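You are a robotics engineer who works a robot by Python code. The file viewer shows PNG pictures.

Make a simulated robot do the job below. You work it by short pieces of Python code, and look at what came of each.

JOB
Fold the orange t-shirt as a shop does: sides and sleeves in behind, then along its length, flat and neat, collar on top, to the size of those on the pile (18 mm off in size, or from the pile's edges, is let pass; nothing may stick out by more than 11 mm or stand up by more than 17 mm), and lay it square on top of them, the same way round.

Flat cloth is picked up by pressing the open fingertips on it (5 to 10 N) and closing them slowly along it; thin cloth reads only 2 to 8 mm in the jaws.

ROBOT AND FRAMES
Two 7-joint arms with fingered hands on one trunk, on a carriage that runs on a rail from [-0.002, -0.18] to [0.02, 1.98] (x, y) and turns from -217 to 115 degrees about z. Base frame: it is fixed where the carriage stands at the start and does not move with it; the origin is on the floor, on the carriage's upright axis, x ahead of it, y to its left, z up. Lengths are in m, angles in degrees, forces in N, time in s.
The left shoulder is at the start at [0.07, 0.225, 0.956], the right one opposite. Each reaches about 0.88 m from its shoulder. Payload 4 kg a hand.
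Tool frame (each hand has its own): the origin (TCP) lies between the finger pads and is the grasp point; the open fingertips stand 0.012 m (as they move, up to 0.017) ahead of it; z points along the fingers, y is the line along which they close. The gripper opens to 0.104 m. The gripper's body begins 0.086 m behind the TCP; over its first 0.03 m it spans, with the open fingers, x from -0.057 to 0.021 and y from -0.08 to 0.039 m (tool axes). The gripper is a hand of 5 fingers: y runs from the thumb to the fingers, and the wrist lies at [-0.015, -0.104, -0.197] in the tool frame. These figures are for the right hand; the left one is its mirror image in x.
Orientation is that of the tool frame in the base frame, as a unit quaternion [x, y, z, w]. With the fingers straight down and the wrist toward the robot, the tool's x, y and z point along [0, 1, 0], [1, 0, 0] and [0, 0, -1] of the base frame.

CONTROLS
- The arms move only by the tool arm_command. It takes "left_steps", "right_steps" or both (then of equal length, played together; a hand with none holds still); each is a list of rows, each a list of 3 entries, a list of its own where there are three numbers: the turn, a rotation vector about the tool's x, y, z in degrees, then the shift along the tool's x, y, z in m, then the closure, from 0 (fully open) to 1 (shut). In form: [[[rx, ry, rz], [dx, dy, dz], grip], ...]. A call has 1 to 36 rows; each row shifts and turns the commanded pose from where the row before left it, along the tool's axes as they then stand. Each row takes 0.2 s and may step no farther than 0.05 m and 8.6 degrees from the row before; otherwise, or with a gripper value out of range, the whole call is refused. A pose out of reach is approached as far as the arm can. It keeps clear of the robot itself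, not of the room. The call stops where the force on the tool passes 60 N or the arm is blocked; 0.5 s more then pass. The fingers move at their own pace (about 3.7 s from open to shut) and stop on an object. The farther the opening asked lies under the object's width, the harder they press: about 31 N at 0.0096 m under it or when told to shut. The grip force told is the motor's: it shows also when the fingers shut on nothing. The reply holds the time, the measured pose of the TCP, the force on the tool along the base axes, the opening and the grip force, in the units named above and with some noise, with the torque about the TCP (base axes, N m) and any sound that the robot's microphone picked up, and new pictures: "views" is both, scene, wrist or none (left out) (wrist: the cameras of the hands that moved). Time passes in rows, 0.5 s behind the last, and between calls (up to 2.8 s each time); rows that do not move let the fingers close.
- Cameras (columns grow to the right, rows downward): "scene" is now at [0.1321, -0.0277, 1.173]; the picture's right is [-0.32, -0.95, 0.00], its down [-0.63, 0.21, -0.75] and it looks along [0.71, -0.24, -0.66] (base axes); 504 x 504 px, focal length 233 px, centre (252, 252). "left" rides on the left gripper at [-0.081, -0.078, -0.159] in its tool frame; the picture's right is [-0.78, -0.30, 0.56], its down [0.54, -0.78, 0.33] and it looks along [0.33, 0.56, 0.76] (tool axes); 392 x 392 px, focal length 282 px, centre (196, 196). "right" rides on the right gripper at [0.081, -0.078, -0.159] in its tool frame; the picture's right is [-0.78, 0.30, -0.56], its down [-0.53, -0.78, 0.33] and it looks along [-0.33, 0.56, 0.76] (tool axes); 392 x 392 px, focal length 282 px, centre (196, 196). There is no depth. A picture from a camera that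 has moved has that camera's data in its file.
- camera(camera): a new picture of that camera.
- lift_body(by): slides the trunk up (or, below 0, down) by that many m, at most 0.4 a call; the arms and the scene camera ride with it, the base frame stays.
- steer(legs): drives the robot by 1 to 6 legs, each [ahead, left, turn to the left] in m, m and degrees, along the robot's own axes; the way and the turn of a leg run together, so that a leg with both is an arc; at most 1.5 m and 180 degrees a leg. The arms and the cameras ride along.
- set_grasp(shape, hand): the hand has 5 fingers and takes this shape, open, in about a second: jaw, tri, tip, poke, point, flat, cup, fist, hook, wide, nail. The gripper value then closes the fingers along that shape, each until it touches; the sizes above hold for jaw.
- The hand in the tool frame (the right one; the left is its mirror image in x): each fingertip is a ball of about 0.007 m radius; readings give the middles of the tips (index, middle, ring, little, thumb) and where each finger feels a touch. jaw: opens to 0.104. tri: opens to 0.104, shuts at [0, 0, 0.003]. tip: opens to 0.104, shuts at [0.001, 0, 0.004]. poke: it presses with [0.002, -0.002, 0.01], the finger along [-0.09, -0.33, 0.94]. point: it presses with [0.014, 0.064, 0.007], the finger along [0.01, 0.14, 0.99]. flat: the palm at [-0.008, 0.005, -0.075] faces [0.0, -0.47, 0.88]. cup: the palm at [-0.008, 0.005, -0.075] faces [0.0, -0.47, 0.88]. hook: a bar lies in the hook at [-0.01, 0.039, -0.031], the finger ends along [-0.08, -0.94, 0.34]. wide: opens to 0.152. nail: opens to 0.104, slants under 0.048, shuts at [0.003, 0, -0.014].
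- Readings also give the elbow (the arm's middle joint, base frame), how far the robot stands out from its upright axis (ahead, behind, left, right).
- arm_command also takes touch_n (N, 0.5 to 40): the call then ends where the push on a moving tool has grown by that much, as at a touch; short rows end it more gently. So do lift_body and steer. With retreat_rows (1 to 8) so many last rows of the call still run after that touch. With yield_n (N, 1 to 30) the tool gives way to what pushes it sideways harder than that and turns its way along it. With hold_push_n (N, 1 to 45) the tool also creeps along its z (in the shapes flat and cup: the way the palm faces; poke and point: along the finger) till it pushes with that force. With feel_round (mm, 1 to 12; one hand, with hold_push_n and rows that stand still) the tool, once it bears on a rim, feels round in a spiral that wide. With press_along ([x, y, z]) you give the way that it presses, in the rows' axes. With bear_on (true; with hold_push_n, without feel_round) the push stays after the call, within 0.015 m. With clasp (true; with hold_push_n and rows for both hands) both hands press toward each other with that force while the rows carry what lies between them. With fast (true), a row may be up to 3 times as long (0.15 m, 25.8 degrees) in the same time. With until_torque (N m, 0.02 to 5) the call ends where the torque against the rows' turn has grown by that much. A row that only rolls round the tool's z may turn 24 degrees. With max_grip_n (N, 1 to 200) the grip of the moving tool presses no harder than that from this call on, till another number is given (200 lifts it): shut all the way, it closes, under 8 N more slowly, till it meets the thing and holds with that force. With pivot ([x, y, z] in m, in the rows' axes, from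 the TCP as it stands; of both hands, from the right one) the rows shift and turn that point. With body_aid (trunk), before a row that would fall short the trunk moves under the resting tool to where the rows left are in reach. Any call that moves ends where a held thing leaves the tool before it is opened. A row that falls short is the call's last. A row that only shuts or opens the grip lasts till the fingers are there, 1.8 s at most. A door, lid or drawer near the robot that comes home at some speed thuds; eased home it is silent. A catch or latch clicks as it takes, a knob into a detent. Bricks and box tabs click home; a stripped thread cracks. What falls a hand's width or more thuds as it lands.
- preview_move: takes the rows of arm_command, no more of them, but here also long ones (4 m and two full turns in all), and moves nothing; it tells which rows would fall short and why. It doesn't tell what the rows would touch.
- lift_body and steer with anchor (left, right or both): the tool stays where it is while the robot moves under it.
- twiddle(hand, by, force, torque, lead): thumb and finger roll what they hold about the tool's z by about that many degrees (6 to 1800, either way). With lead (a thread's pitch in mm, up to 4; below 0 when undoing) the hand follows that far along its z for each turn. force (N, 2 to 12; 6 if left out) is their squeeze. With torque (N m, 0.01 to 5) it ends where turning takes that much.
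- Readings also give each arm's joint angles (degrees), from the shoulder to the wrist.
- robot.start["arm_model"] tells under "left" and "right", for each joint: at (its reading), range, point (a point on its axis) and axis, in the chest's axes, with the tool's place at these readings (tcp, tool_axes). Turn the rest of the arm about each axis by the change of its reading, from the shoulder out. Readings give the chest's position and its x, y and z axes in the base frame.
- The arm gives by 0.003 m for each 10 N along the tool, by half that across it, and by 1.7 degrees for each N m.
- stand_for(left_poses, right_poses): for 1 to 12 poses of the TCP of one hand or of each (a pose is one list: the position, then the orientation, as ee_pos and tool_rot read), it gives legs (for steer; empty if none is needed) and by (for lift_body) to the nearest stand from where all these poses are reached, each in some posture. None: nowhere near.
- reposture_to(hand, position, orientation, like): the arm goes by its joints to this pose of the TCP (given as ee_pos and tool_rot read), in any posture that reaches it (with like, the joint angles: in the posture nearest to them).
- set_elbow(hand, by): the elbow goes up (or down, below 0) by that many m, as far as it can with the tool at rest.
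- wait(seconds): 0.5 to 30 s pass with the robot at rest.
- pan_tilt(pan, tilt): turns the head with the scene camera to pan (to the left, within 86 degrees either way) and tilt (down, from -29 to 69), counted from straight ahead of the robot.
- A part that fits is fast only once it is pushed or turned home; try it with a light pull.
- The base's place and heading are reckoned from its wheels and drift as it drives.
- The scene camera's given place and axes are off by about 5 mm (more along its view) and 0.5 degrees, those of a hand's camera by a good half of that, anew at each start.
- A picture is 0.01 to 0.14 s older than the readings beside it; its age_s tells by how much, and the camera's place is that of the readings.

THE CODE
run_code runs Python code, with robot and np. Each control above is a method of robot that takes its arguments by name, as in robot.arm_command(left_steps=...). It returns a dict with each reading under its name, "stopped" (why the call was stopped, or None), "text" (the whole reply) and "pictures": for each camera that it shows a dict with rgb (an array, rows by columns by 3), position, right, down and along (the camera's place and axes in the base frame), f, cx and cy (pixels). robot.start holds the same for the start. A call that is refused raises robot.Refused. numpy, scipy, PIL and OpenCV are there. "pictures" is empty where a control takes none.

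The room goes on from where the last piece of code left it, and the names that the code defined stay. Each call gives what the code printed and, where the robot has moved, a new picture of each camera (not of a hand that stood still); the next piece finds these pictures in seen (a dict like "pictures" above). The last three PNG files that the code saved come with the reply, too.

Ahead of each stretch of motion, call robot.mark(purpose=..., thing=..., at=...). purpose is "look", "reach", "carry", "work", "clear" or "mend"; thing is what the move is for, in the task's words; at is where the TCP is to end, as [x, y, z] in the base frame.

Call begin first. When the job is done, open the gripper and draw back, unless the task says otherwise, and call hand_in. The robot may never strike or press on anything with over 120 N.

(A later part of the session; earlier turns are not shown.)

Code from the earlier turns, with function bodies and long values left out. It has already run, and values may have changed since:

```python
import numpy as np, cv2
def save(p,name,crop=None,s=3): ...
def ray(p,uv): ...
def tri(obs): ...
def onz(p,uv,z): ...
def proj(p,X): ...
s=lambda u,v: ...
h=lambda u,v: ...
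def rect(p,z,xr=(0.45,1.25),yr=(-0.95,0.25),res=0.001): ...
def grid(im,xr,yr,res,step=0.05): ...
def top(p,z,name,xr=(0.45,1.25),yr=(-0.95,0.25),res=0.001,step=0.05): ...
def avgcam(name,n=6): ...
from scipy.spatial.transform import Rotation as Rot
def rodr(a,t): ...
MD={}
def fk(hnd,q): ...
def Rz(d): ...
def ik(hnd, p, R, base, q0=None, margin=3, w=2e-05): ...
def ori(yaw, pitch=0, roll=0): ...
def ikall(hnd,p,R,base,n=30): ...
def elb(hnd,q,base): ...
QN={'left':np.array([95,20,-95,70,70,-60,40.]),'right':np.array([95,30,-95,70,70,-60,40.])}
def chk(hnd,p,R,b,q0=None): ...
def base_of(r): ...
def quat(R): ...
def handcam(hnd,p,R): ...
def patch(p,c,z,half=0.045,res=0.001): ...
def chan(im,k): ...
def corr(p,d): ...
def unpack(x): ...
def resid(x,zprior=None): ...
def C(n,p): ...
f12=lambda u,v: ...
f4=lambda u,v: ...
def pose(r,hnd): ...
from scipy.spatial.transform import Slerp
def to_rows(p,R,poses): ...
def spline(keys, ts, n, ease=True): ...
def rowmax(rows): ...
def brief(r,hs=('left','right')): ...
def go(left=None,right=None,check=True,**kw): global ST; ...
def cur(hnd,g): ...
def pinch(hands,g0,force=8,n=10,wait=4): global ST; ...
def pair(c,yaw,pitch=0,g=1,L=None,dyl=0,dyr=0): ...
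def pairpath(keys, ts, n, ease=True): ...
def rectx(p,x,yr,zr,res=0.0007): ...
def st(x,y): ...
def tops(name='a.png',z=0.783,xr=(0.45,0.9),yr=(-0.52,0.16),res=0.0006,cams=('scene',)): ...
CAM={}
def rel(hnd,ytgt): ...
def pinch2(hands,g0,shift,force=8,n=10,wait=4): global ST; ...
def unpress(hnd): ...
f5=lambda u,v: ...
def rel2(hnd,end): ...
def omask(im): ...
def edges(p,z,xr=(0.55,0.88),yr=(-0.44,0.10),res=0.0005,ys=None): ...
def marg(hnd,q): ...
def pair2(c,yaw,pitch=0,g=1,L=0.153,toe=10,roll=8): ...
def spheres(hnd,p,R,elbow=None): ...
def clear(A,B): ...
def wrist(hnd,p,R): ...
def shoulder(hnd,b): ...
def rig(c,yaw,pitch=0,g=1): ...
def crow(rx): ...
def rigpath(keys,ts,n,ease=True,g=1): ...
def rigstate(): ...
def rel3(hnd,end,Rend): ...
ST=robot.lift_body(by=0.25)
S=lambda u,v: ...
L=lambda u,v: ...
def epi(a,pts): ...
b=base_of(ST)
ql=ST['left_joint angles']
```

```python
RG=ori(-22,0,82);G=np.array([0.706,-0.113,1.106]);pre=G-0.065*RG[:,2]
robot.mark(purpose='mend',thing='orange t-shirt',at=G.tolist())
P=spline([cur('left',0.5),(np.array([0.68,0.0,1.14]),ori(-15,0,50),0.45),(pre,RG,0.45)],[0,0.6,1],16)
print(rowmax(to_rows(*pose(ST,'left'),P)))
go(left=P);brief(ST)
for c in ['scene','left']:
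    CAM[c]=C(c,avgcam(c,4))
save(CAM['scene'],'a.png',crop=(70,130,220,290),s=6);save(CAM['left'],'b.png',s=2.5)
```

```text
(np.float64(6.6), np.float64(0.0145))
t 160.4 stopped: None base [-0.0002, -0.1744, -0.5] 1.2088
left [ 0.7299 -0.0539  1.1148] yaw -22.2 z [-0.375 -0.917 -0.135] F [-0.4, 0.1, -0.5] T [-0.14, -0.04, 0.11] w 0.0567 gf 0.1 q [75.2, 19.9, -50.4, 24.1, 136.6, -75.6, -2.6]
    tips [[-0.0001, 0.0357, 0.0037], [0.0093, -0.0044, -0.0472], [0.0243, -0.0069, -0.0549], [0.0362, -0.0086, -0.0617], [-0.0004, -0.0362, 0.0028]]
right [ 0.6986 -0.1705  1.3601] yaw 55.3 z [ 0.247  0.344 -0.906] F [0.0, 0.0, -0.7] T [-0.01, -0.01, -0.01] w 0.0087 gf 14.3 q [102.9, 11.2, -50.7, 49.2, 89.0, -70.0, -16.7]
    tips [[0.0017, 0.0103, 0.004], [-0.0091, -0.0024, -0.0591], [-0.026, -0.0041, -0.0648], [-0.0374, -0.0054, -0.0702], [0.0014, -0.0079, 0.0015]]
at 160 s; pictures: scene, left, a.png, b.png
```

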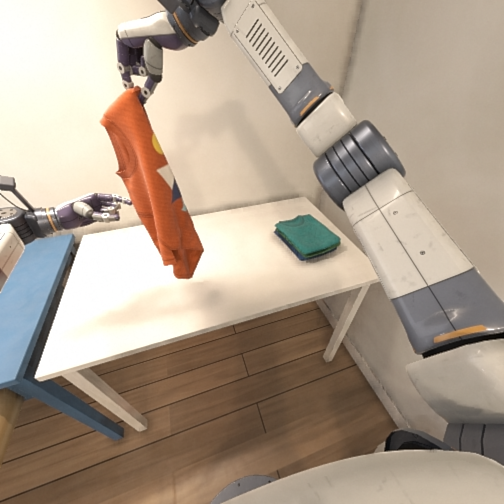

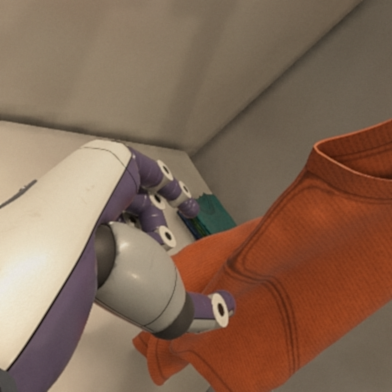

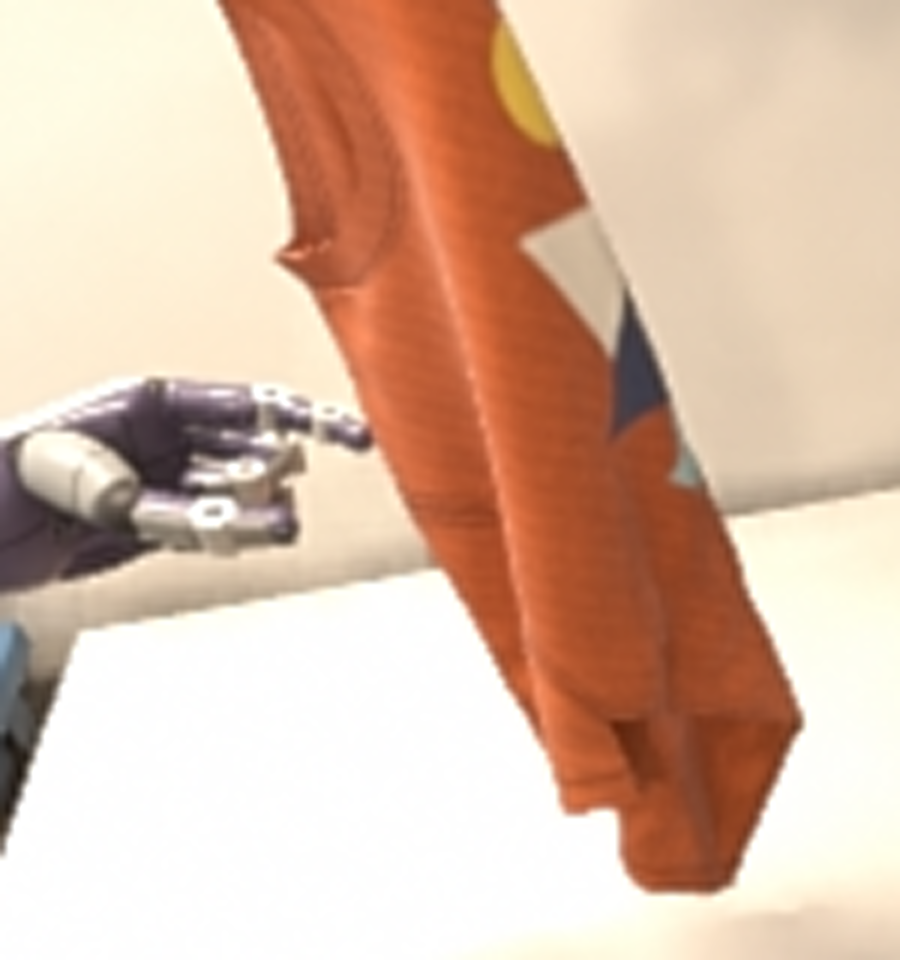

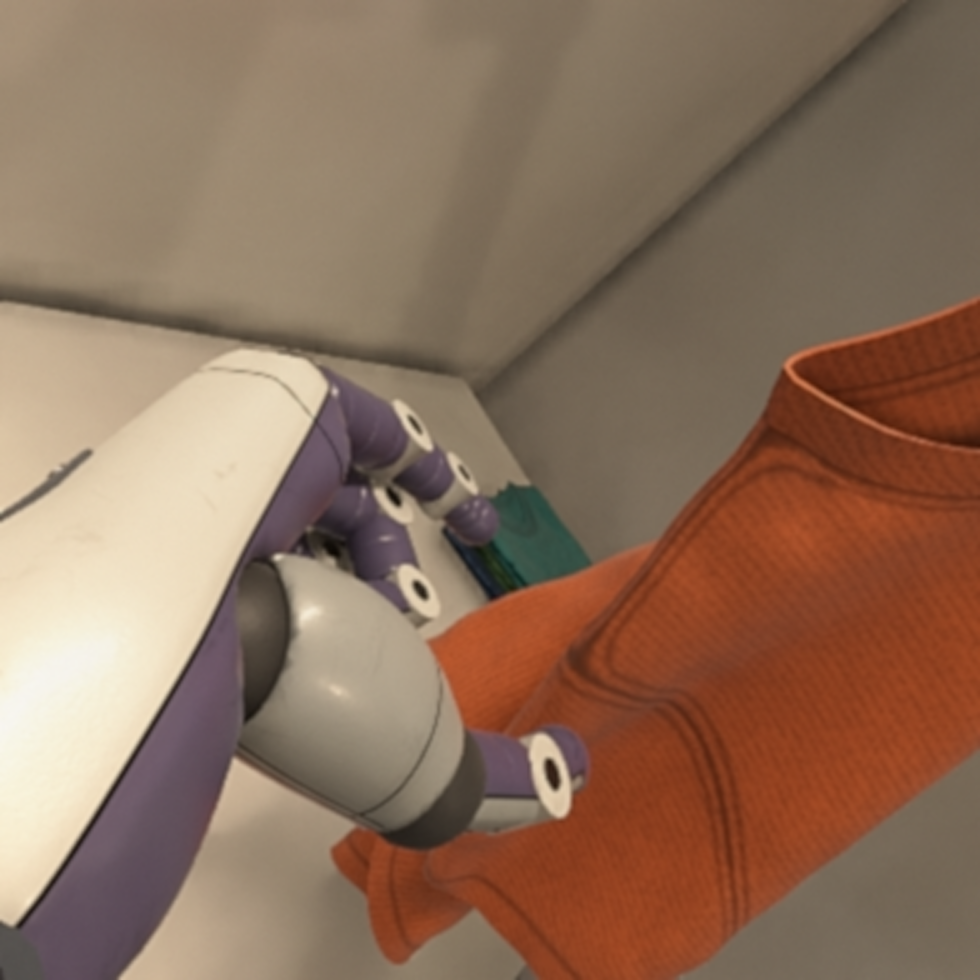

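```python
S=lambda u,v:(CAM['scene'],(70+u/6,130+v/6));L=lambda u,v:(CAM['left'],(u/2.5,v/2.5))
X,e=tri([S(413,510),L(570,657)]);print(X,e)
print(tri([S(277,259),L(787,365)]))
print(tri([S(490,514),L(665,703)]))
for uv in [(620,690),(665,703),(700,735),(725,800),(735,880)]: print(uv,onz(*L(*uv),X[2]).round(3))
print(proj(CAM['left'],G)*2.5)
```

```text
[ 0.71257984 -0.09177995  1.10312529] [np.float64(0.0022607587299620815), np.float64(0.0022607587299622806)]
(array([ 0.74318112, -0.07119738,  1.20515849]), [np.float64(0.0015167625299430801), np.float64(0.0015167625299439224)])
(array([ 0.68412628, -0.12420275,  1.10913341]), [np.float64(0.00029375326191340416), np.float64(0.0002937532619132072)])
(620, 690) [ 0.696 -0.113  1.103]
(665, 703) [ 0.682 -0.138  1.103]
(700, 735) [ 0.666 -0.149  1.103]
(725, 800) [ 0.646 -0.136  1.103]
(735, 880) [ 0.632 -0.11   1.103]
[609.62381223 659.94574512]
at 160 s; pictures: none, as the robot has not moved
```

```python
G=np.array([0.700,-0.116,1.110])
robot.mark(purpose='mend',thing='orange t-shirt',at=G.tolist())
P=spline([cur('left',0.45),(G,RG,0.45)],[0,1],6)
P+=[(G,RG,g) for g in np.linspace(0.45,1,10)[1:]]+[(G,RG,1.0)]*2
go(left=P,max_grip_n=14);brief(ST)
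for c in ['scene','left']:
    CAM[c]=C(c,avgcam(c,3))
save(CAM['scene'],'a.png',crop=(70,130,220,290),s=6);save(CAM['left'],'b.png',s=2.5)
```

```text
t 165.5 stopped: None base [-0.0002, -0.1744, -0.5] 1.2086
left [ 0.6998 -0.1156  1.11  ] yaw -21.7 z [-0.366 -0.92  -0.14 ] F [-0.7, -0.1, -0.5] T [-0.13, -0.03, 0.15] w 0.0081 gf 13.9 q [67.4, 25.5, -52.7, 50.2, 136.0, -59.2, 5.9]
    tips [[-0.004, 0.0057, 0.0021], [0.0084, -0.0026, -0.0585], [0.0248, -0.004, -0.066], [0.0363, -0.0054, -0.0714], [-0.0012, -0.0077, 0.0025]]
right [ 0.6982 -0.17    1.3603] yaw 55.3 z [ 0.247  0.344 -0.906] F [-0.2, -0.1, -0.6] T [-0.02, -0.02, -0.03] w 0.0087 gf 13.9 q [103.0, 11.2, -50.7, 49.1, 89.1, -70.0, -16.7]
    tips [[0.0017, 0.0103, 0.004], [-0.0091, -0.0024, -0.0591], [-0.026, -0.0041, -0.0648], [-0.0374, -0.0054, -0.0702], [0.0014, -0.0079, 0.0015]]
    left_mean force [-0.67, -0.06, -0.48]
    right_mean force [-0.14, -0.04, -0.69]
at 166 s; pictures: scene, left, a.png, b.png
```

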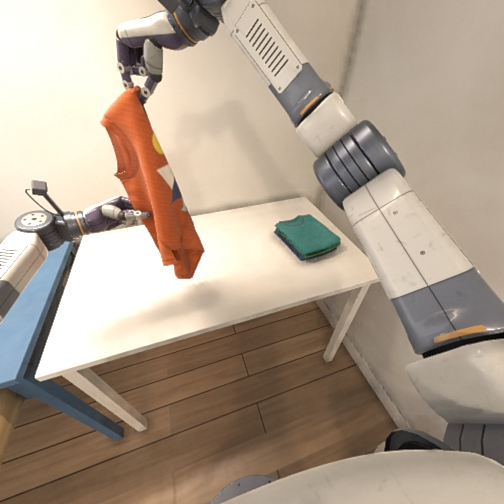

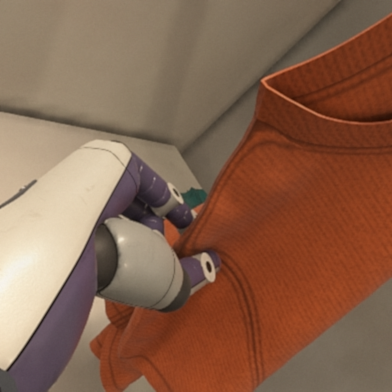

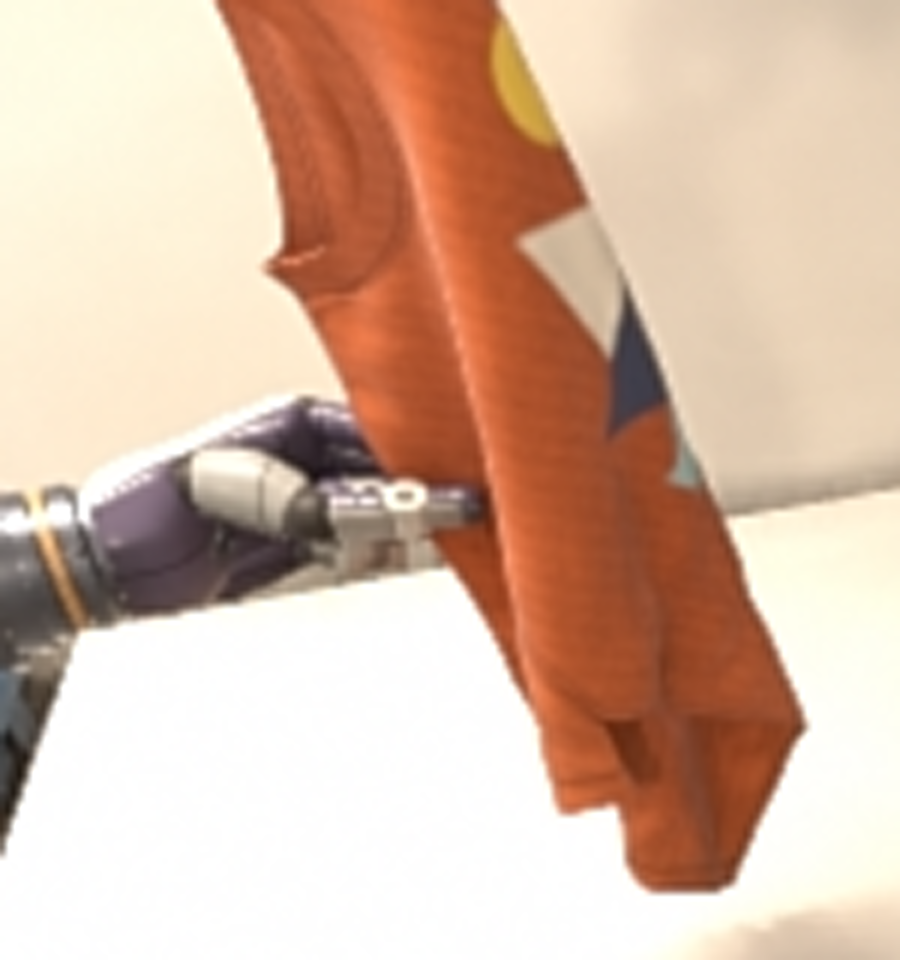

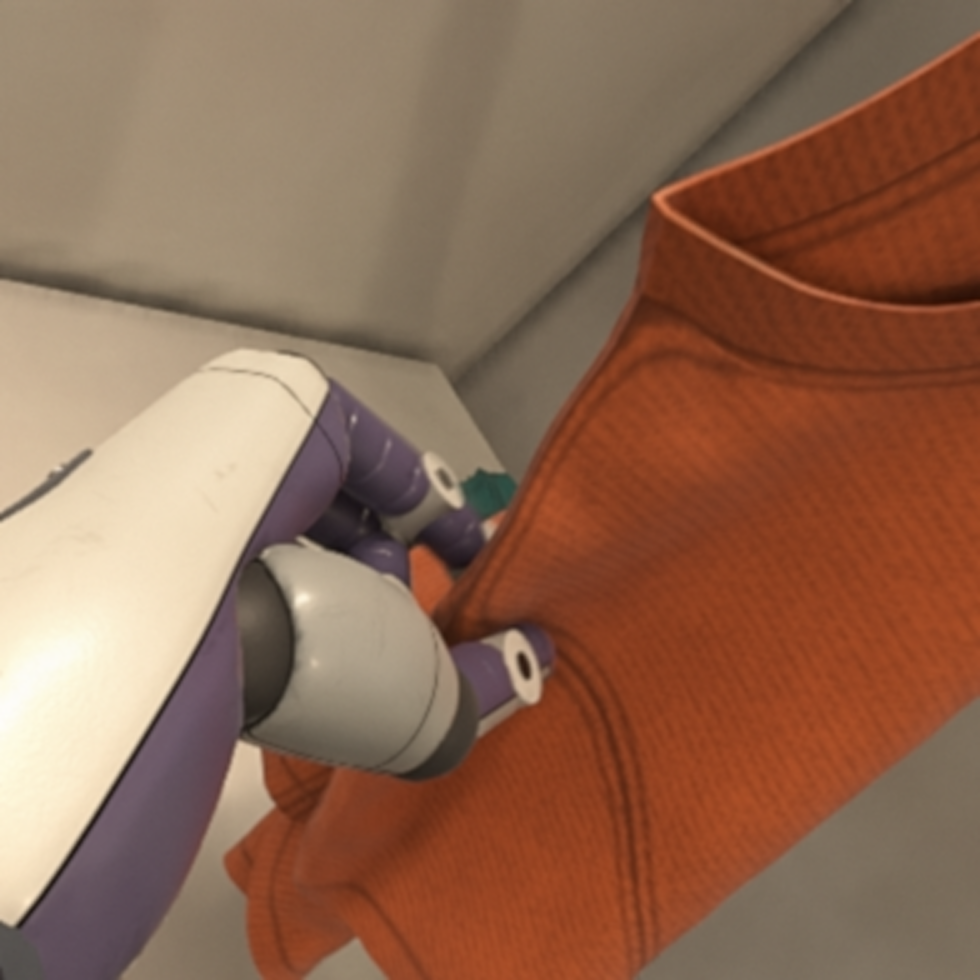

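```python
import itertools
def marg(hnd,q):
    rg=MD[hnd]['rg'];return min((q-rg[:,0]).min(),(rg[:,1]-q).min())
def test(pl,Rl,pr,Rr,b,ql0=None,qr0=None):
    ql,el=ik('left',pl,Rl,b,QN['left'] if ql0 is None else ql0);qr,er=ik('right',pr,Rr,b,QN['right'] if qr0 is None else qr0)
    A=spheres('left',np.array(pl),Rl,elb('left',ql,b));B=spheres('right',np.array(pr),Rr,elb('right',qr,b))
    return ql,el,qr,er,clear(A,B),min((A[:,2]-A[:,3])[24:].min(),(B[:,2]-B[:,3])[24:].min())
print(QN)
res=[]
for th in (5,15,25):
  for dy in (-0.1,0.0,0.1):
    b=(-0.18,th,0.96);y=-0.18+dy
    for yl,rl,plh in itertools.product((55,70),(30,50),(10,)):
      for yr,rr,prh in itertools.product((55,70),(15,30),(25,)):
        t=test((0.625,y,0.81),ori(yl,plh,rl),(0.885,y,0.81),ori(yr,prh,rr),b)
        if t[1]<1e-3 and t[3]<1e-3: res.append((round(t[4],3),th,dy,yl,rl,yr,rr,t[0].round(),t[2].round()))
res.sort(key=lambda r:-r[0])
for r in res[:25]: print(r)
print(len(res), ori(70,10,30)[:,2])
```

```text
{'left': array([ 95.,  20., -95.,  70.,  70., -60.,  40.]), 'right': array([ 95.,  30., -95.,  70.,  70., -60.,  40.])}
(np.float64(0.111), 25, 0.1, 55, 50, 70, 15, array([ 71.,   2., -79.,  94.,   7., -82., 130.]), array([ 79.,  28., -57.,  34., 102., -45., -61.]))
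(np.float64(0.11), 25, 0.0, 55, 50, 70, 15, array([ 75., -12., -85.,  84.,   9., -86., 137.]), array([ 75.,  40., -53.,  41., 106., -50., -65.]))
(np.float64(0.097), 25, 0.1, 70, 50, 70, 15, array([ 76.,  -5., -85.,  87.,   9., -96., 143.]), array([ 79.,  28., -57.,  34., 102., -45., -61.]))
(np.float64(0.081), 25, 0.1, 55, 30, 70, 15, array([ 87.,  -5., -88.,  83.,  32., -90., 125.]), array([ 79.,  28., -57.,  34., 102., -45., -61.]))
(np.float64(0.081), 25, 0.1, 70, 50, 55, 15, array([ 76.,  -5., -85.,  87.,   9., -96., 143.]), array([ 84.,  35., -80.,  51.,  85., -28., -19.]))
(np.float64(0.075), 15, 0.0, 55, 50, 55, 15, array([ 74.,  -1., -83.,  93.,   7., -93., 138.]), array([ 81.,  27., -67.,  41.,  94., -35., -42.]))
(np.float64(0.075), 15, 0.1, 55, 50, 55, 15, array([ 70.,  14., -77., 103.,   7., -88., 132.]), array([ 84.,  11., -69.,  26.,  92., -32., -41.]))
(np.float64(0.075), 25, 0.0, 55, 50, 55, 15, array([ 75., -12., -85.,  84.,   9., -86., 137.]), array([ 80.,  47., -73.,  58.,  92., -31., -30.]))
(np.float64(0.075), 25, 0.1, 55, 50, 55, 15, array([ 71.,   2., -79.,  94.,   7., -82., 130.]), array([ 84.,  35., -80.,  51.,  85., -28., -19.]))
(np.float64(0.071), 25, 0.1, 55, 30, 55, 15, array([ 87.,  -5., -88.,  83.,  32., -90., 125.]), array([ 84.,  35., -80.,  51.,  85., -28., -19.]))
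(np.float64(0.066), 15, 0.0, 70, 50, 70, 30, array([  78.,   -9.,  -88.,   84.,   12., -105.,  149.]), array([ 77.,  28., -62.,  45.,  96., -33., -61.]))
(np.float64(0.066), 15, 0.1, 70, 50, 70, 30, array([  75.,    7.,  -83.,   97.,    8., -103.,  144.]), array([ 81.,  15., -66.,  33.,  93., -29., -58.]))
(np.float64(0.066), 25, 0.1, 70, 50, 70, 30, array([ 76.,  -5., -85.,  87.,   9., -96., 143.]), array([ 81.,  37., -78.,  54.,  88., -24., -37.]))
(np.float64(0.064), 15, -0.1, 55, 50, 70, 30, array([ 79., -17., -89.,  77.,  12., -93., 144.]), array([ 73.,  37., -53.,  47., 102., -40., -72.]))
(np.float64(0.064), 15, 0.0, 55, 50, 70, 30, array([ 74.,  -1., -83.,  93.,   7., -93., 138.]), array([ 77.,  28., -62.,  45.,  96., -33., -61.]))
(np.float64(0.064), 15, 0.1, 55, 50, 70, 30, array([ 70.,  14., -77., 103.,   7., -88., 132.]), array([ 81.,  15., -66.,  33.,  93., -29., -58.]))
(np.float64(0.064), 25, 0.0, 55, 50, 70, 30, array([ 75., -12., -85.,  84.,   9., -86., 137.]), array([ 75.,  48., -67.,  61.,  95., -29., -51.]))
(np.float64(0.064), 25, 0.1, 55, 30, 70, 30, array([ 87.,  -5., -88.,  83.,  32., -90., 125.]), array([ 81.,  37., -78.,  54.,  88., -24., -37.]))
(np.float64(0.064), 25, 0.1, 55, 50, 70, 30, array([ 71.,   2., -79.,  94.,   7., -82., 130.]), array([ 81.,  37., -78.,  54.,  88., -24., -37.]))
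(np.float64(0.063), 15, -0.1, 55, 50, 55, 15, array([ 79., -17., -89.,  77.,  12., -93., 144.]), array([ 78.,  36., -60.,  43., 100., -41., -52.]))
(np.float64(0.06), 15, 0.1, 70, 50, 55, 15, array([  75.,    7.,  -83.,   97.,    8., -103.,  144.]), array([ 84.,  11., -69.,  26.,  92., -32., -41.]))
(np.float64(0.059), 15, 0.1, 55, 30, 70, 30, array([ 86.,   8., -87.,  93.,  31., -96., 128.]), array([ 81.,  15., -66.,  33.,  93., -29., -58.]))
(np.float64(0.057), 25, 0.1, 70, 30, 70, 15, array([ 90., -13., -92.,  74.,  37., -99., 135.]), array([ 79.,  28., -57.,  34., 102., -45., -61.]))
(np.float64(0.056), 15, 0.0, 70, 50, 55, 15, array([  78.,   -9.,  -88.,   84.,   12., -105.,  149.]), array([ 81.,  27., -67.,  41.,  94., -35., -42.]))
(np.float64(0.054), 15, 0.0, 55, 30, 70, 30, array([ 89.,  -8., -90.,  81.,  34., -98., 132.]), array([ 77.,  28., -62.,  45.,  96., -33., -61.]))
57 [ 0.52128058 -0.02969559 -0.85286853]
at 166 s; pictures: none, as the robot has not moved
```

```python
pl,Rl=pose(ST,'left');pr,Rr=pose(ST,'right')
d0=pl-pr;n0=np.linalg.norm(d0);d1=np.array([-0.045,0.258,0.0]);n1=np.linalg.norm(d1)
prT=np.array([0.72,-0.29,1.31]);RlT=ori(10,15,25);RrT=ori(15,20,0)
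n=18;u=np.linspace(0,1,n+1)[1:];u=0.5*u+0.5*(3*u**2-2*u**3)
ang=np.arccos(d0@d1/n0/n1);PL=[];PR=[]
sl=Slerp([0,1],Rot.from_matrix([Rl,RlT]));sr=Slerp([0,1],Rot.from_matrix([Rr,RrT]))
for w in u:
    d=(np.sin((1-w)*ang)*d0/n0+np.sin(w*ang)*d1/n1)/np.sin(ang)*(n0+(n1-n0)*w-0.012*np.sin(np.pi*w))
    p=pr+(prT-pr)*w;PR.append((p,sr(w).as_matrix(),1));PL.append((p+d,sl(w).as_matrix(),1))
b=base_of(ST);ql=ST['left_joint angles'];qr=ST['right_joint angles']
for i in range(2,n,3):
    ql,el,qr,er,c,zm=test(PL[i][0],PL[i][1],PR[i][0],PR[i][1],b,ql,qr);print(i,ql.round(),round(el,4),qr.round(),round(er,4),round(c,3))
robot.mark(purpose='mend',thing='orange t-shirt',at=PL[-1][0].tolist())
go(left=PL,right=PR);brief(ST)
for c in ['scene','left','right']:
    CAM[c]=C(c,avgcam(c,3))
save(CAM['scene'],'a.png',crop=(70,70,300,320),s=4);save(CAM['left'],'b.png',s=2.3);save(CAM['right'],'c.png',s=2.3)
```

```text
2 [ 69.  33. -56.  61. 131. -53.  13.] 0.0 [102.  14. -52.  54.  86. -69. -10.] 0.0 0.22
5 [ 74.  42. -62.  73. 120. -47.  24.] 0.0 [102.  17. -55.  60.  81. -68.  -1.] 0.0 0.214
8 [ 84.  47. -67.  82. 103. -46.  41.] 0.0 [101.  21. -57.  65.  75. -69.   8.] 0.0 0.207
11 [ 94.  48. -71.  88.  86. -53.  56.] 0.0 [101.  23. -59.  69.  69. -70.  17.] 0.0 0.203
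14 [103.  45. -74.  89.  76. -63.  63.] 0.0 [102.  25. -61.  71.  65. -72.  24.] 0.0 0.157
17 [109.  40. -76.  88.  71. -70.  66.] 0.0 [102.  26. -63.  72.  62. -74.  29.] 0.0 0.126
t 170.2 stopped: None base [-0.0002, -0.1745, -0.5] 1.2088
left [ 0.6748 -0.0325  1.3109] yaw 9.7 z [ 0.31  -0.374 -0.874] F [-0.2, -0.5, -0.4] T [-0.01, -0.03, 0.07] w 0.0027 gf 14.2 q [112.3, 40.6, -80.8, 87.3, 72.6, -67.2, 66.6]
    tips [[-0.0075, 0.0034, 0.0025], [0.0084, -0.0026, -0.0585], [0.0248, -0.004, -0.066], [0.0363, -0.0054, -0.0714], [0.0029, -0.0044, 0.0004]]
right [ 0.7204 -0.2906  1.3109] yaw 15.1 z [ 0.33   0.084 -0.94 ] F [0.1, 0.6, -0.2] T [-0.05, 0.02, -0.03] w 0.0078 gf 14.3 q [102.4, 25.6, -63.9, 71.1, 62.6, -73.3, 28.2]
    tips [[0.0004, 0.0094, 0.004], [-0.0091, -0.0024, -0.0591], [-0.026, -0.0041, -0.0648], [-0.0374, -0.0054, -0.0702], [-0.0013, -0.0094, 0.0013]]
at 171 s; pictures: scene, right, left, a.png, b.png, c.png
```

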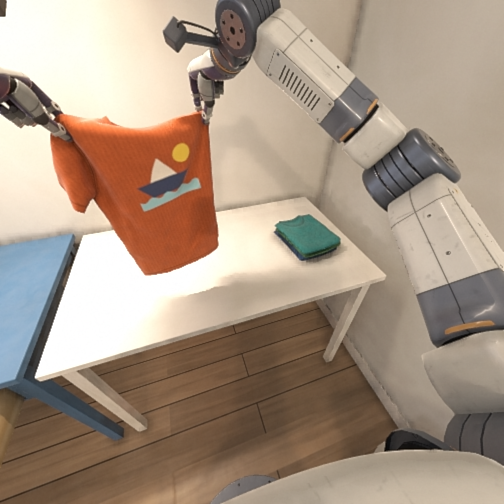

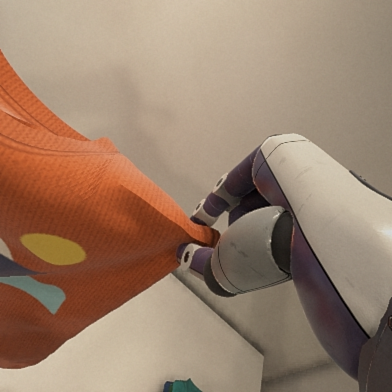

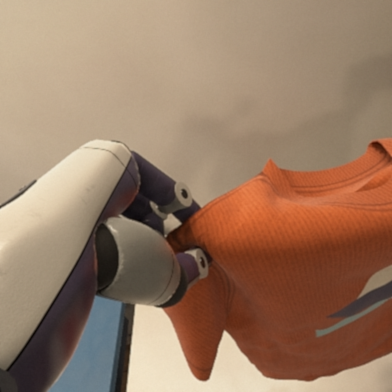

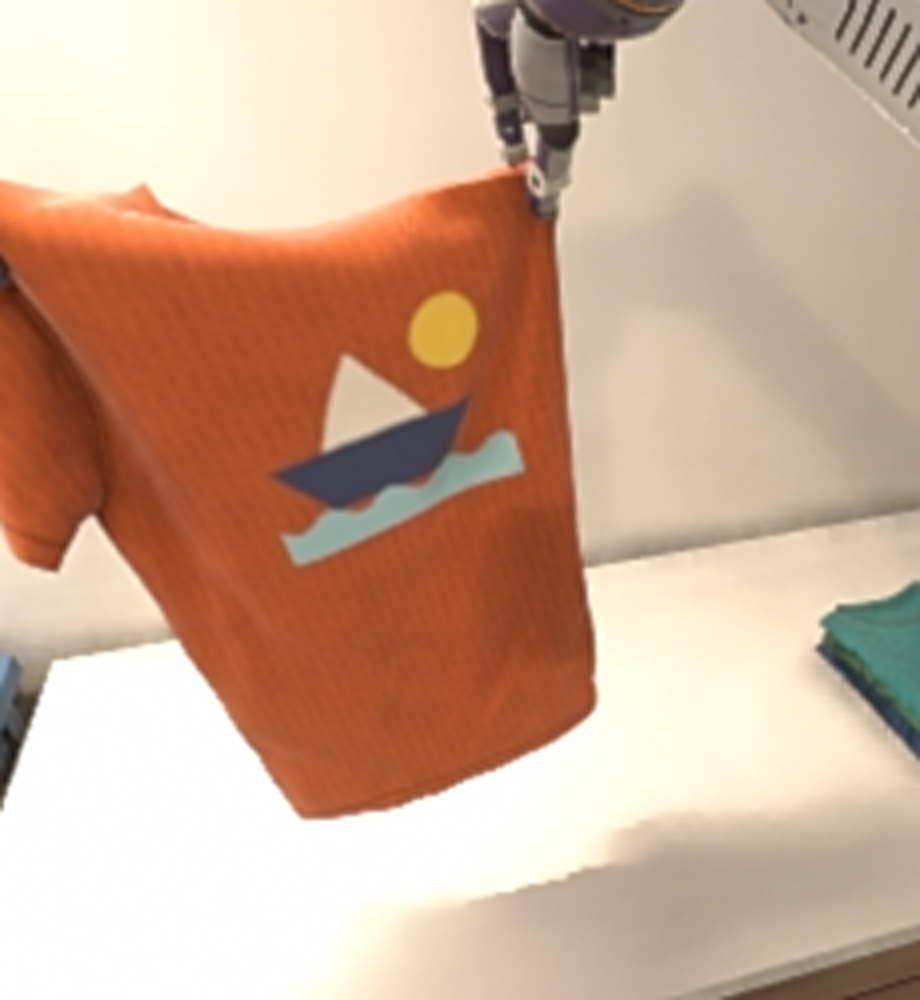

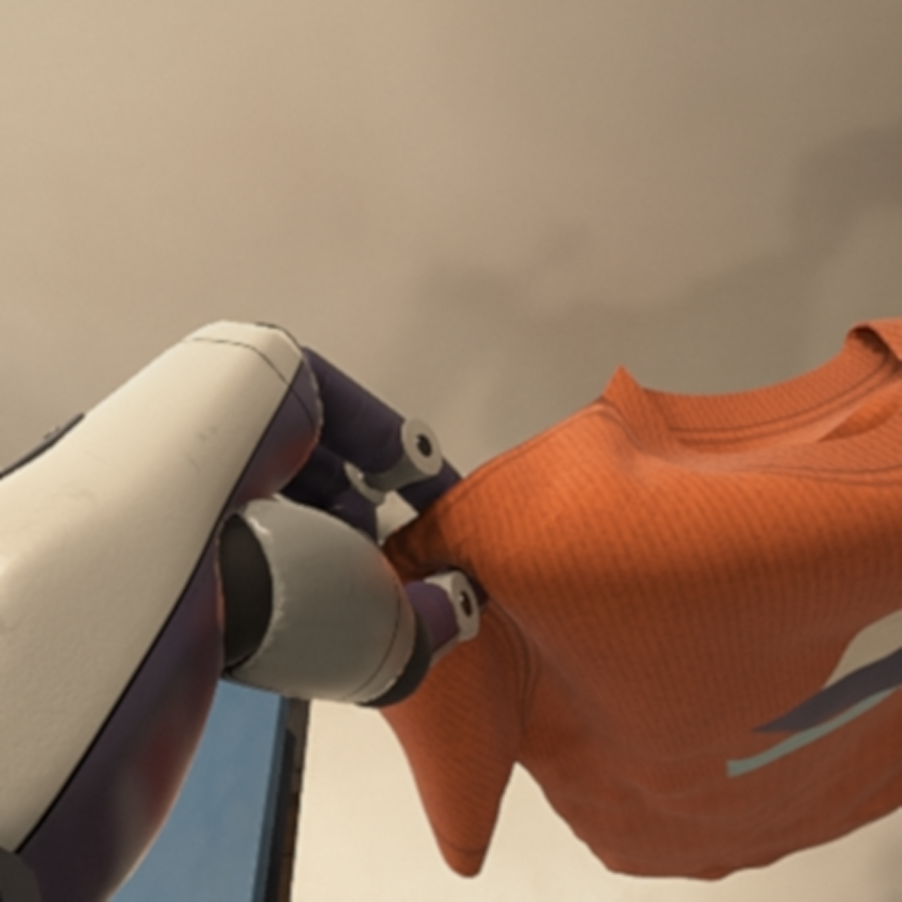

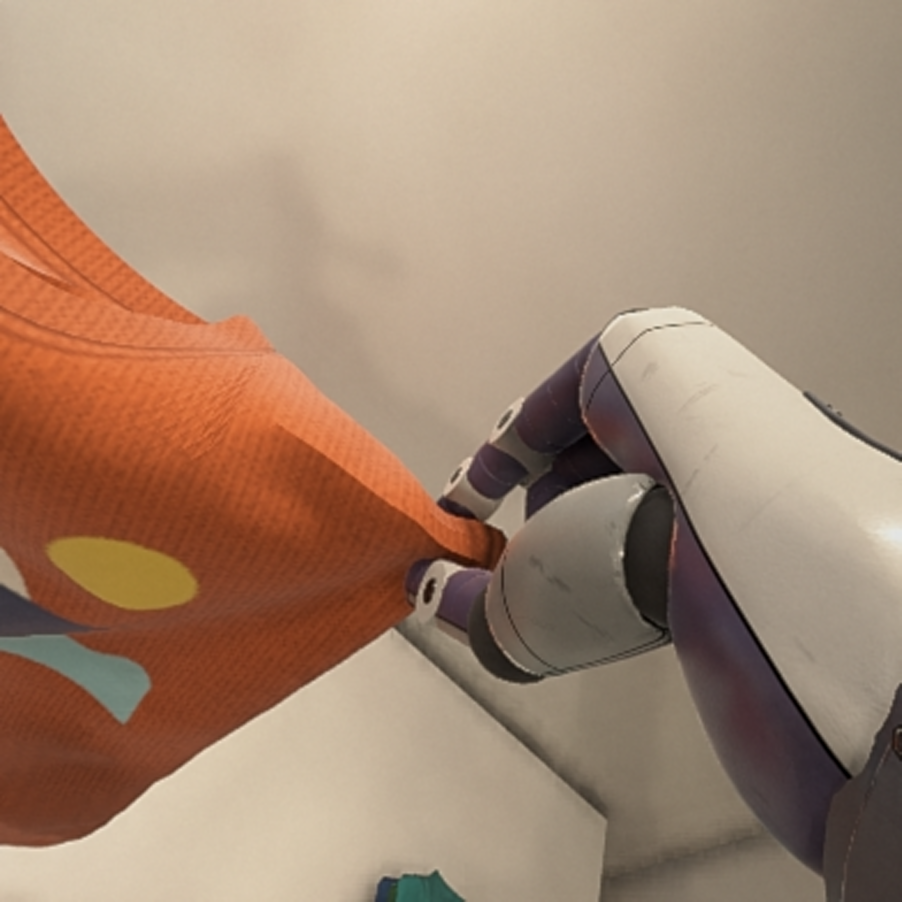

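```python
def arcpair(anchor,pT,RaT,d1,RbT,n,sag=0.012,g=1):
    other='right' if anchor=='left' else 'left'
    pa,Ra=pose(ST,anchor);pb,Rb=pose(ST,other);d0=pb-pa;n0=np.linalg.norm(d0);d1=np.array(d1,float);n1=np.linalg.norm(d1)
    u=np.linspace(0,1,n+1)[1:];u=0.5*u+0.5*(3*u**2-2*u**3);ang=np.arccos(d0@d1/n0/n1);A=[];B=[]
    sa=Slerp([0,1],Rot.from_matrix([Ra,RaT]));sb=Slerp([0,1],Rot.from_matrix([Rb,RbT]))
    for w in u:
        d=(np.sin((1-w)*ang)*d0/n0+np.sin(w*ang)*d1/n1)/np.sin(ang)*(n0+(n1-n0)*w-sag*np.sin(np.pi*w))
        p=pa+(np.array(pT)-pa)*w;A.append((p,sa(w).as_matrix(),g));B.append((p+d,sb(w).as_matrix(),g))
    return (A,B) if anchor=='left' else (B,A)
def track(PL,PR,b=None,step=3):
    b=base_of(ST) if b is None else b;ql=ST['left_joint angles'];qr=ST['right_joint angles']
    for i in list(range(step-1,len(PL)-1,step))+[len(PL)-1]:
        ql,el,qr,er,c,zm=test(PL[i][0],PL[i][1],PR[i][0],PR[i][1],b,ql,qr);print(i,ql.round(),round(el,4),qr.round(),round(er,4),round(c,3),round(zm,3))
PL,PR=arcpair('left',(0.675,-0.11,1.35),ori(5,20,5),(0.005,-0.07,-0.24),ori(10,8,-70),16)
p,R,_=PR[-1]
PR+=[(p,R,g) for g in (0.8,0.6,0.45)]+spline([(p,R,0.45),(p+[0.005,-0.10,0.0],ori(10,3,-80),0.45)],[0,1],7)
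PL+=[PL[-1]]*(len(PR)-len(PL))
track(PL,PR);print(rowmax(to_rows(*pose(ST,'right'),PR)))
robot.mark(purpose='mend',thing='orange t-shirt',at=PR[-1][0].tolist())
go(left=PL,right=PR);brief(ST)
def look(crop=(70,70,300,320),s=4,n=3):
    for c in ['scene','left','right']: CAM[c]=C(c,avgcam(c,n))
    save(CAM['scene'],'a.png',crop=crop,s=s);save(CAM['left'],'b.png',s=2.3);save(CAM['right'],'c.png',s=2.3)
look()
```

```text
2 [114.  39. -82.  87.  72. -69.  67.] 0.0 [ 96.  30. -61.  75.  67. -69.  32.] 0.0 0.14 1.197
5 [116.  35. -83.  85.  70. -72.  66.] 0.0 [ 86.  33. -57.  79.  73. -62.  35.] 0.0 0.16 1.147
8 [118.  31. -84.  83.  69. -75.  65.] 0.0 [ 75.  34. -52.  80.  81. -53.  36.] 0.0 0.184 1.094
11 [120.  26. -85.  80.  68. -77.  64.] 0.0 [ 65.  31. -48.  80.  89. -45.  34.] 0.0 0.203 1.045
14 [121.  23. -86.  77.  68. -79.  62.] 0.0 [ 59.  27. -45.  78.  95. -41.  30.] 0.0 0.2 1.009
17 [121.  22. -86.  77.  68. -79.  62.] 0.0 [ 58.  26. -44.  78.  97. -40.  30.] 0.0 0.2 1.002
20 [121.  22. -86.  77.  68. -79.  62.] 0.0 [ 56.  27. -41.  77. 101. -43.  27.] 0.0 0.221 0.997
23 [121.  22. -86.  77.  68. -79.  62.] 0.0 [ 53.  29. -35.  73. 109. -48.  22.] 0.0 0.246 0.99
25 [121.  22. -86.  77.  68. -79.  62.] 0.0 [ 53.  30. -33.  71. 113. -51.  20.] 0.0 0.26 0.989
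(np.float64(5.5), np.float64(0.019))
t 178.5 stopped: None base [-0.0002, -0.1744, -0.5] 1.2085
left [ 0.6756 -0.1099  1.3496] yaw 5.1 z [ 0.343 -0.056 -0.938] F [-0.2, -0.4, -0.7] T [0.02, -0.03, 0.05] w 0.0006 gf 14.1 q [121.2, 21.7, -86.6, 75.8, 67.8, -78.8, 61.6]
    tips [[-0.0025, 0.0039, 0.0032], [0.0084, -0.0026, -0.0585], [0.0248, -0.004, -0.066], [0.0363, -0.0054, -0.0714], [0.0079, -0.0042, 0.0002]]
right [ 0.6844 -0.2788  1.1098] yaw 9.8 z [-0.159  0.973 -0.168] F [-0.7, -0.8, 0.7] T [-0.14, 0.03, -0.04] w 0.0561 gf 0.1 q [53.4, 31.3, -34.9, 70.7, 114.8, -49.9, 19.6]
    tips [[0.0, 0.0359, 0.0042], [-0.0078, -0.0043, -0.0469], [-0.0251, -0.0076, -0.0557], [-0.0359, -0.0084, -0.061], [0.0, -0.0367, 0.0029]]
at 179 s; pictures: scene, right, left, a.png, b.png, c.png
```

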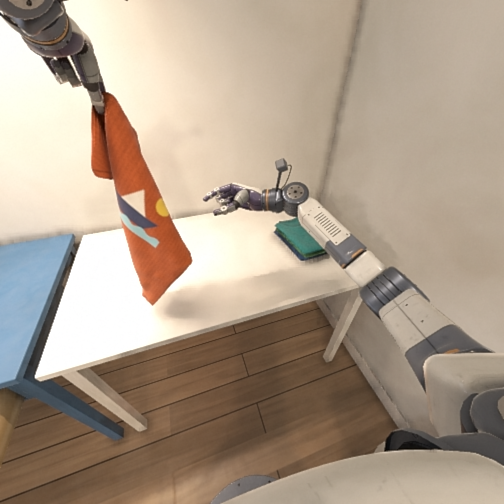

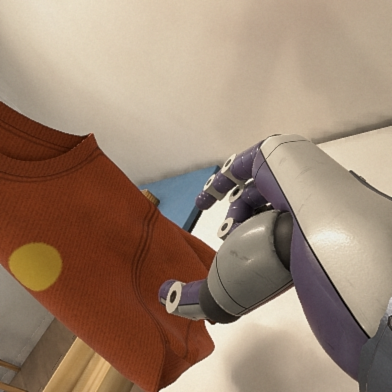

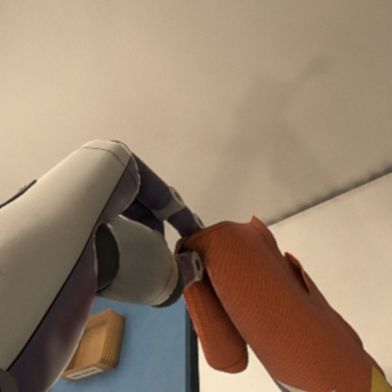

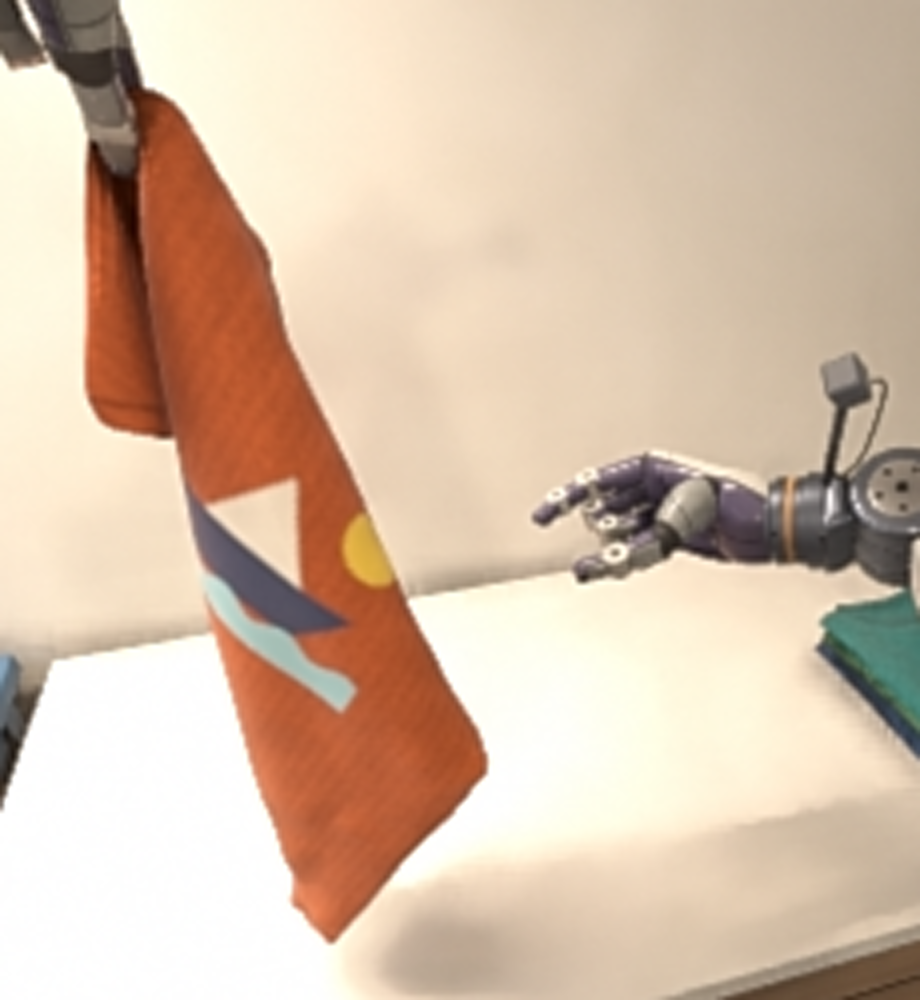

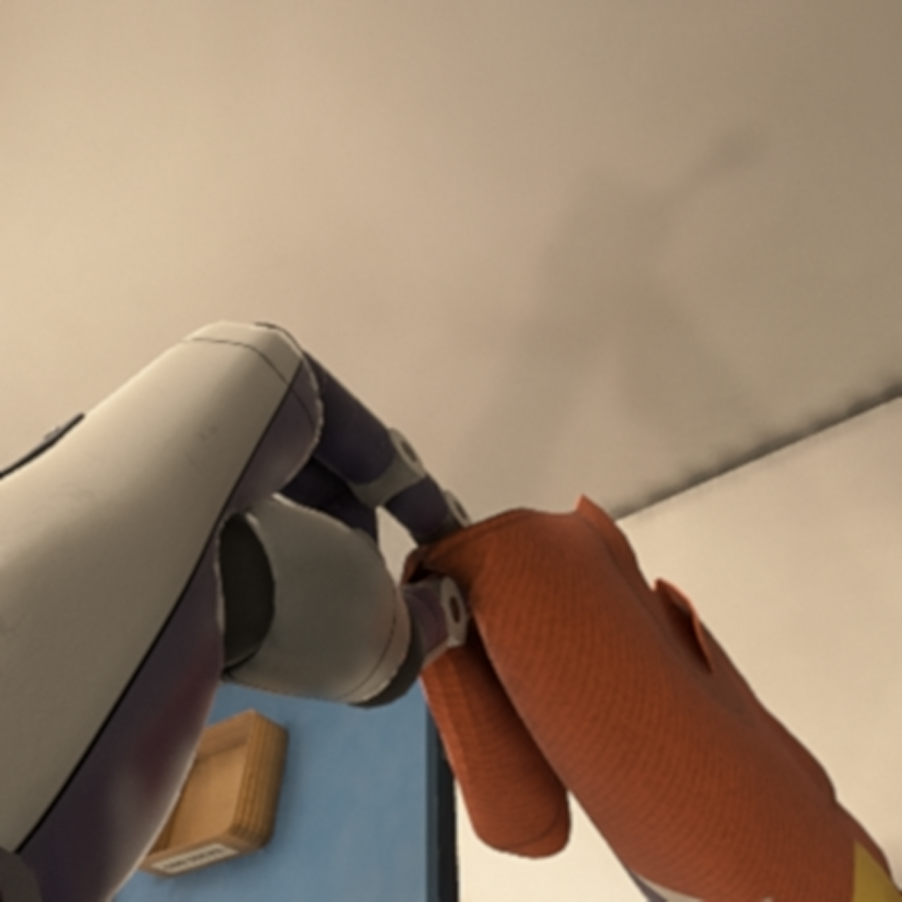

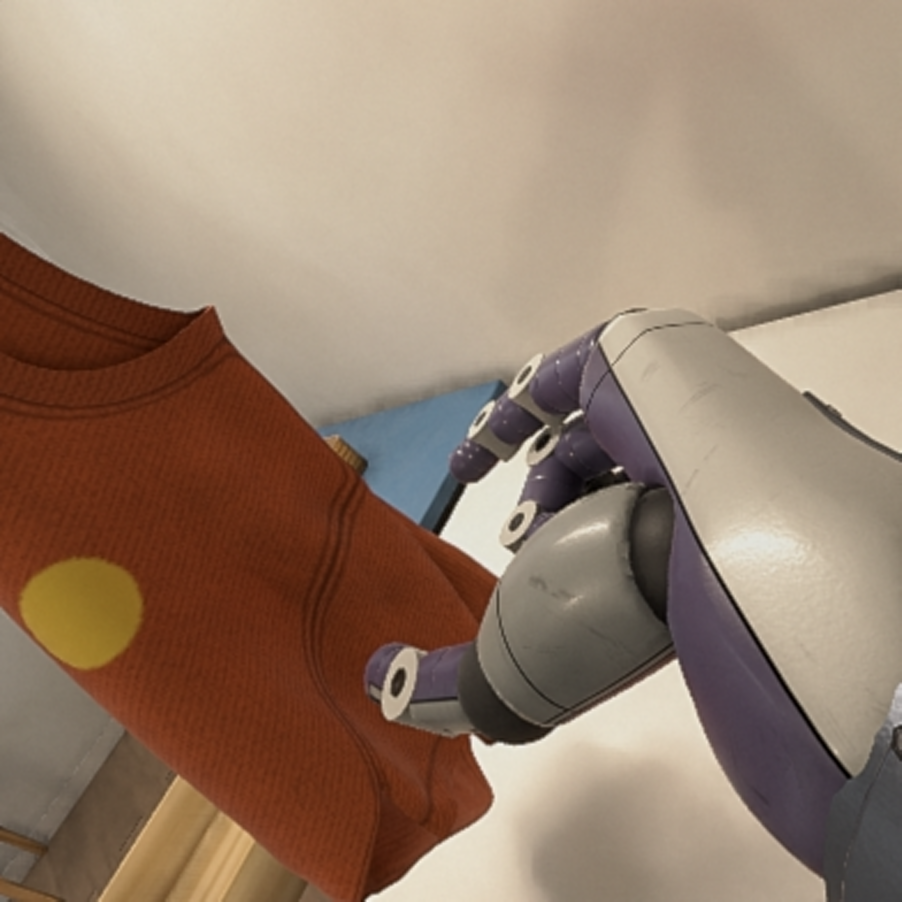

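```python
Lc=lambda u,v:(CAM['left'],(u/2.3,v/2.3));Rc=lambda u,v:(CAM['right'],(u/2.3,v/2.3));S=lambda u,v:(CAM['scene'],(70+u/4,70+v/4))
print(tri([Lc(658,581),Rc(213,306)]))
print(tri([Lc(830,785),Rc(360,478)]))
print('sun',tri([S(372,550),Rc(82,612)]))
for uv in [(360,478),(335,540),(315,600),(318,660),(345,720),(378,775),(370,880)]: print(uv,[onz(*Rc(*uv),z).round(3) for z in (1.08,1.07,1.06)])
```

```text
(array([ 0.7621341 , -0.1309329 ,  1.19282067]), [np.float64(0.00017538180387037059), np.float64(0.0001753818038701461)])
(array([ 0.70882092, -0.16251433,  1.09227248]), [np.float64(0.02116179139710995), np.float64(0.02116179139710988)])
sun (array([ 0.62263689, -0.16043525,  1.15957381]), [np.float64(5.599873273297878e-05), np.float64(5.599873273273597e-05)])
(360, 478) [array([ 0.746, -0.124,  1.08 ]), array([ 0.755, -0.1  ,  1.07 ]), array([ 0.765, -0.076,  1.06 ])]
(335, 540) [array([ 0.706, -0.139,  1.08 ]), array([ 0.712, -0.116,  1.07 ]), array([ 0.719, -0.094,  1.06 ])]
(315, 600) [array([ 0.674, -0.155,  1.08 ]), array([ 0.678, -0.134,  1.07 ]), array([ 0.681, -0.112,  1.06 ])]
(318, 660) [array([ 0.649, -0.187,  1.08 ]), array([ 0.651, -0.168,  1.07 ]), array([ 0.653, -0.149,  1.06 ])]
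(345, 720) [array([ 0.634, -0.226,  1.08 ]), array([ 0.634, -0.21 ,  1.07 ]), array([ 0.635, -0.194,  1.06 ])]
(378, 775) [array([ 0.624, -0.257,  1.08 ]), array([ 0.624, -0.243,  1.07 ]), array([ 0.624, -0.23 ,  1.06 ])]
(370, 880) [array([ 0.601, -0.274,  1.08 ]), array([ 0.599, -0.262,  1.07 ]), array([ 0.598, -0.249,  1.06 ])]
at 179 s; pictures: none, as the robot has not moved
```

```python
RG=ori(20,0,-82)
PL=spline([cur('left',1),(np.array([0.675,-0.10,1.35]),ori(-65,18,5),1)],[0,1],14)
PR=spline([cur('right',0.45),(np.array([0.705,-0.25,1.10]),RG,0.45)],[0,1],14)
track(PL,PR,step=5)
robot.mark(purpose='mend',thing='orange t-shirt',at=PR[-1][0].tolist())
go(left=PL,right=PR);brief(ST);look()
```

```text
4 [116.  28. -79.  75.  79. -68.  36.] 0.0 [ 56.  28. -35.  65. 117. -54.  17.] 0.0 0.262 0.998
9 [107.  25. -64.  58. 100. -73.  -8.] 0.0 [ 59.  24. -35.  55. 118. -61.  12.] 0.0 0.259 1.01
13 [108.  17. -58.  38. 109. -85. -33.] 0.0 [ 62.  21. -36.  49. 119. -65.   9.] 0.0 0.259 1.019
t 182.5 stopped: None base [-0.0002, -0.1744, -0.5] 1.2085
left [ 0.6748 -0.0999  1.3497] yaw -65.1 z [ 0.048 -0.32  -0.946] F [0.0, -0.1, -0.8] T [-0.01, -0.02, 0.02] w 0.0003 gf 13.7 q [109.0, 16.8, -61.5, 36.6, 112.7, -83.9, -33.7]
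    tips [[-0.003, 0.0006, 0.0027], [0.0084, -0.0026, -0.0585], [0.0248, -0.004, -0.066], [0.0363, -0.0054, -0.0714], [0.0086, -0.0045, -0.0001]]
right [ 0.7048 -0.2493  1.0994] yaw 20.1 z [-0.34   0.929 -0.143] F [-0.4, -0.3, 0.8] T [-0.17, 0.01, -0.03] w 0.0561 gf 0.1 q [62.3, 20.5, -35.4, 47.9, 118.8, -65.3, 9.4]
    tips [[0.0, 0.0359, 0.0042], [-0.0078, -0.0043, -0.0469], [-0.0251, -0.0076, -0.0557], [-0.0359, -0.0084, -0.061], [0.0, -0.0367, 0.0029]]
at 183 s; pictures: scene, right, left, a.png, b.png, c.png
```

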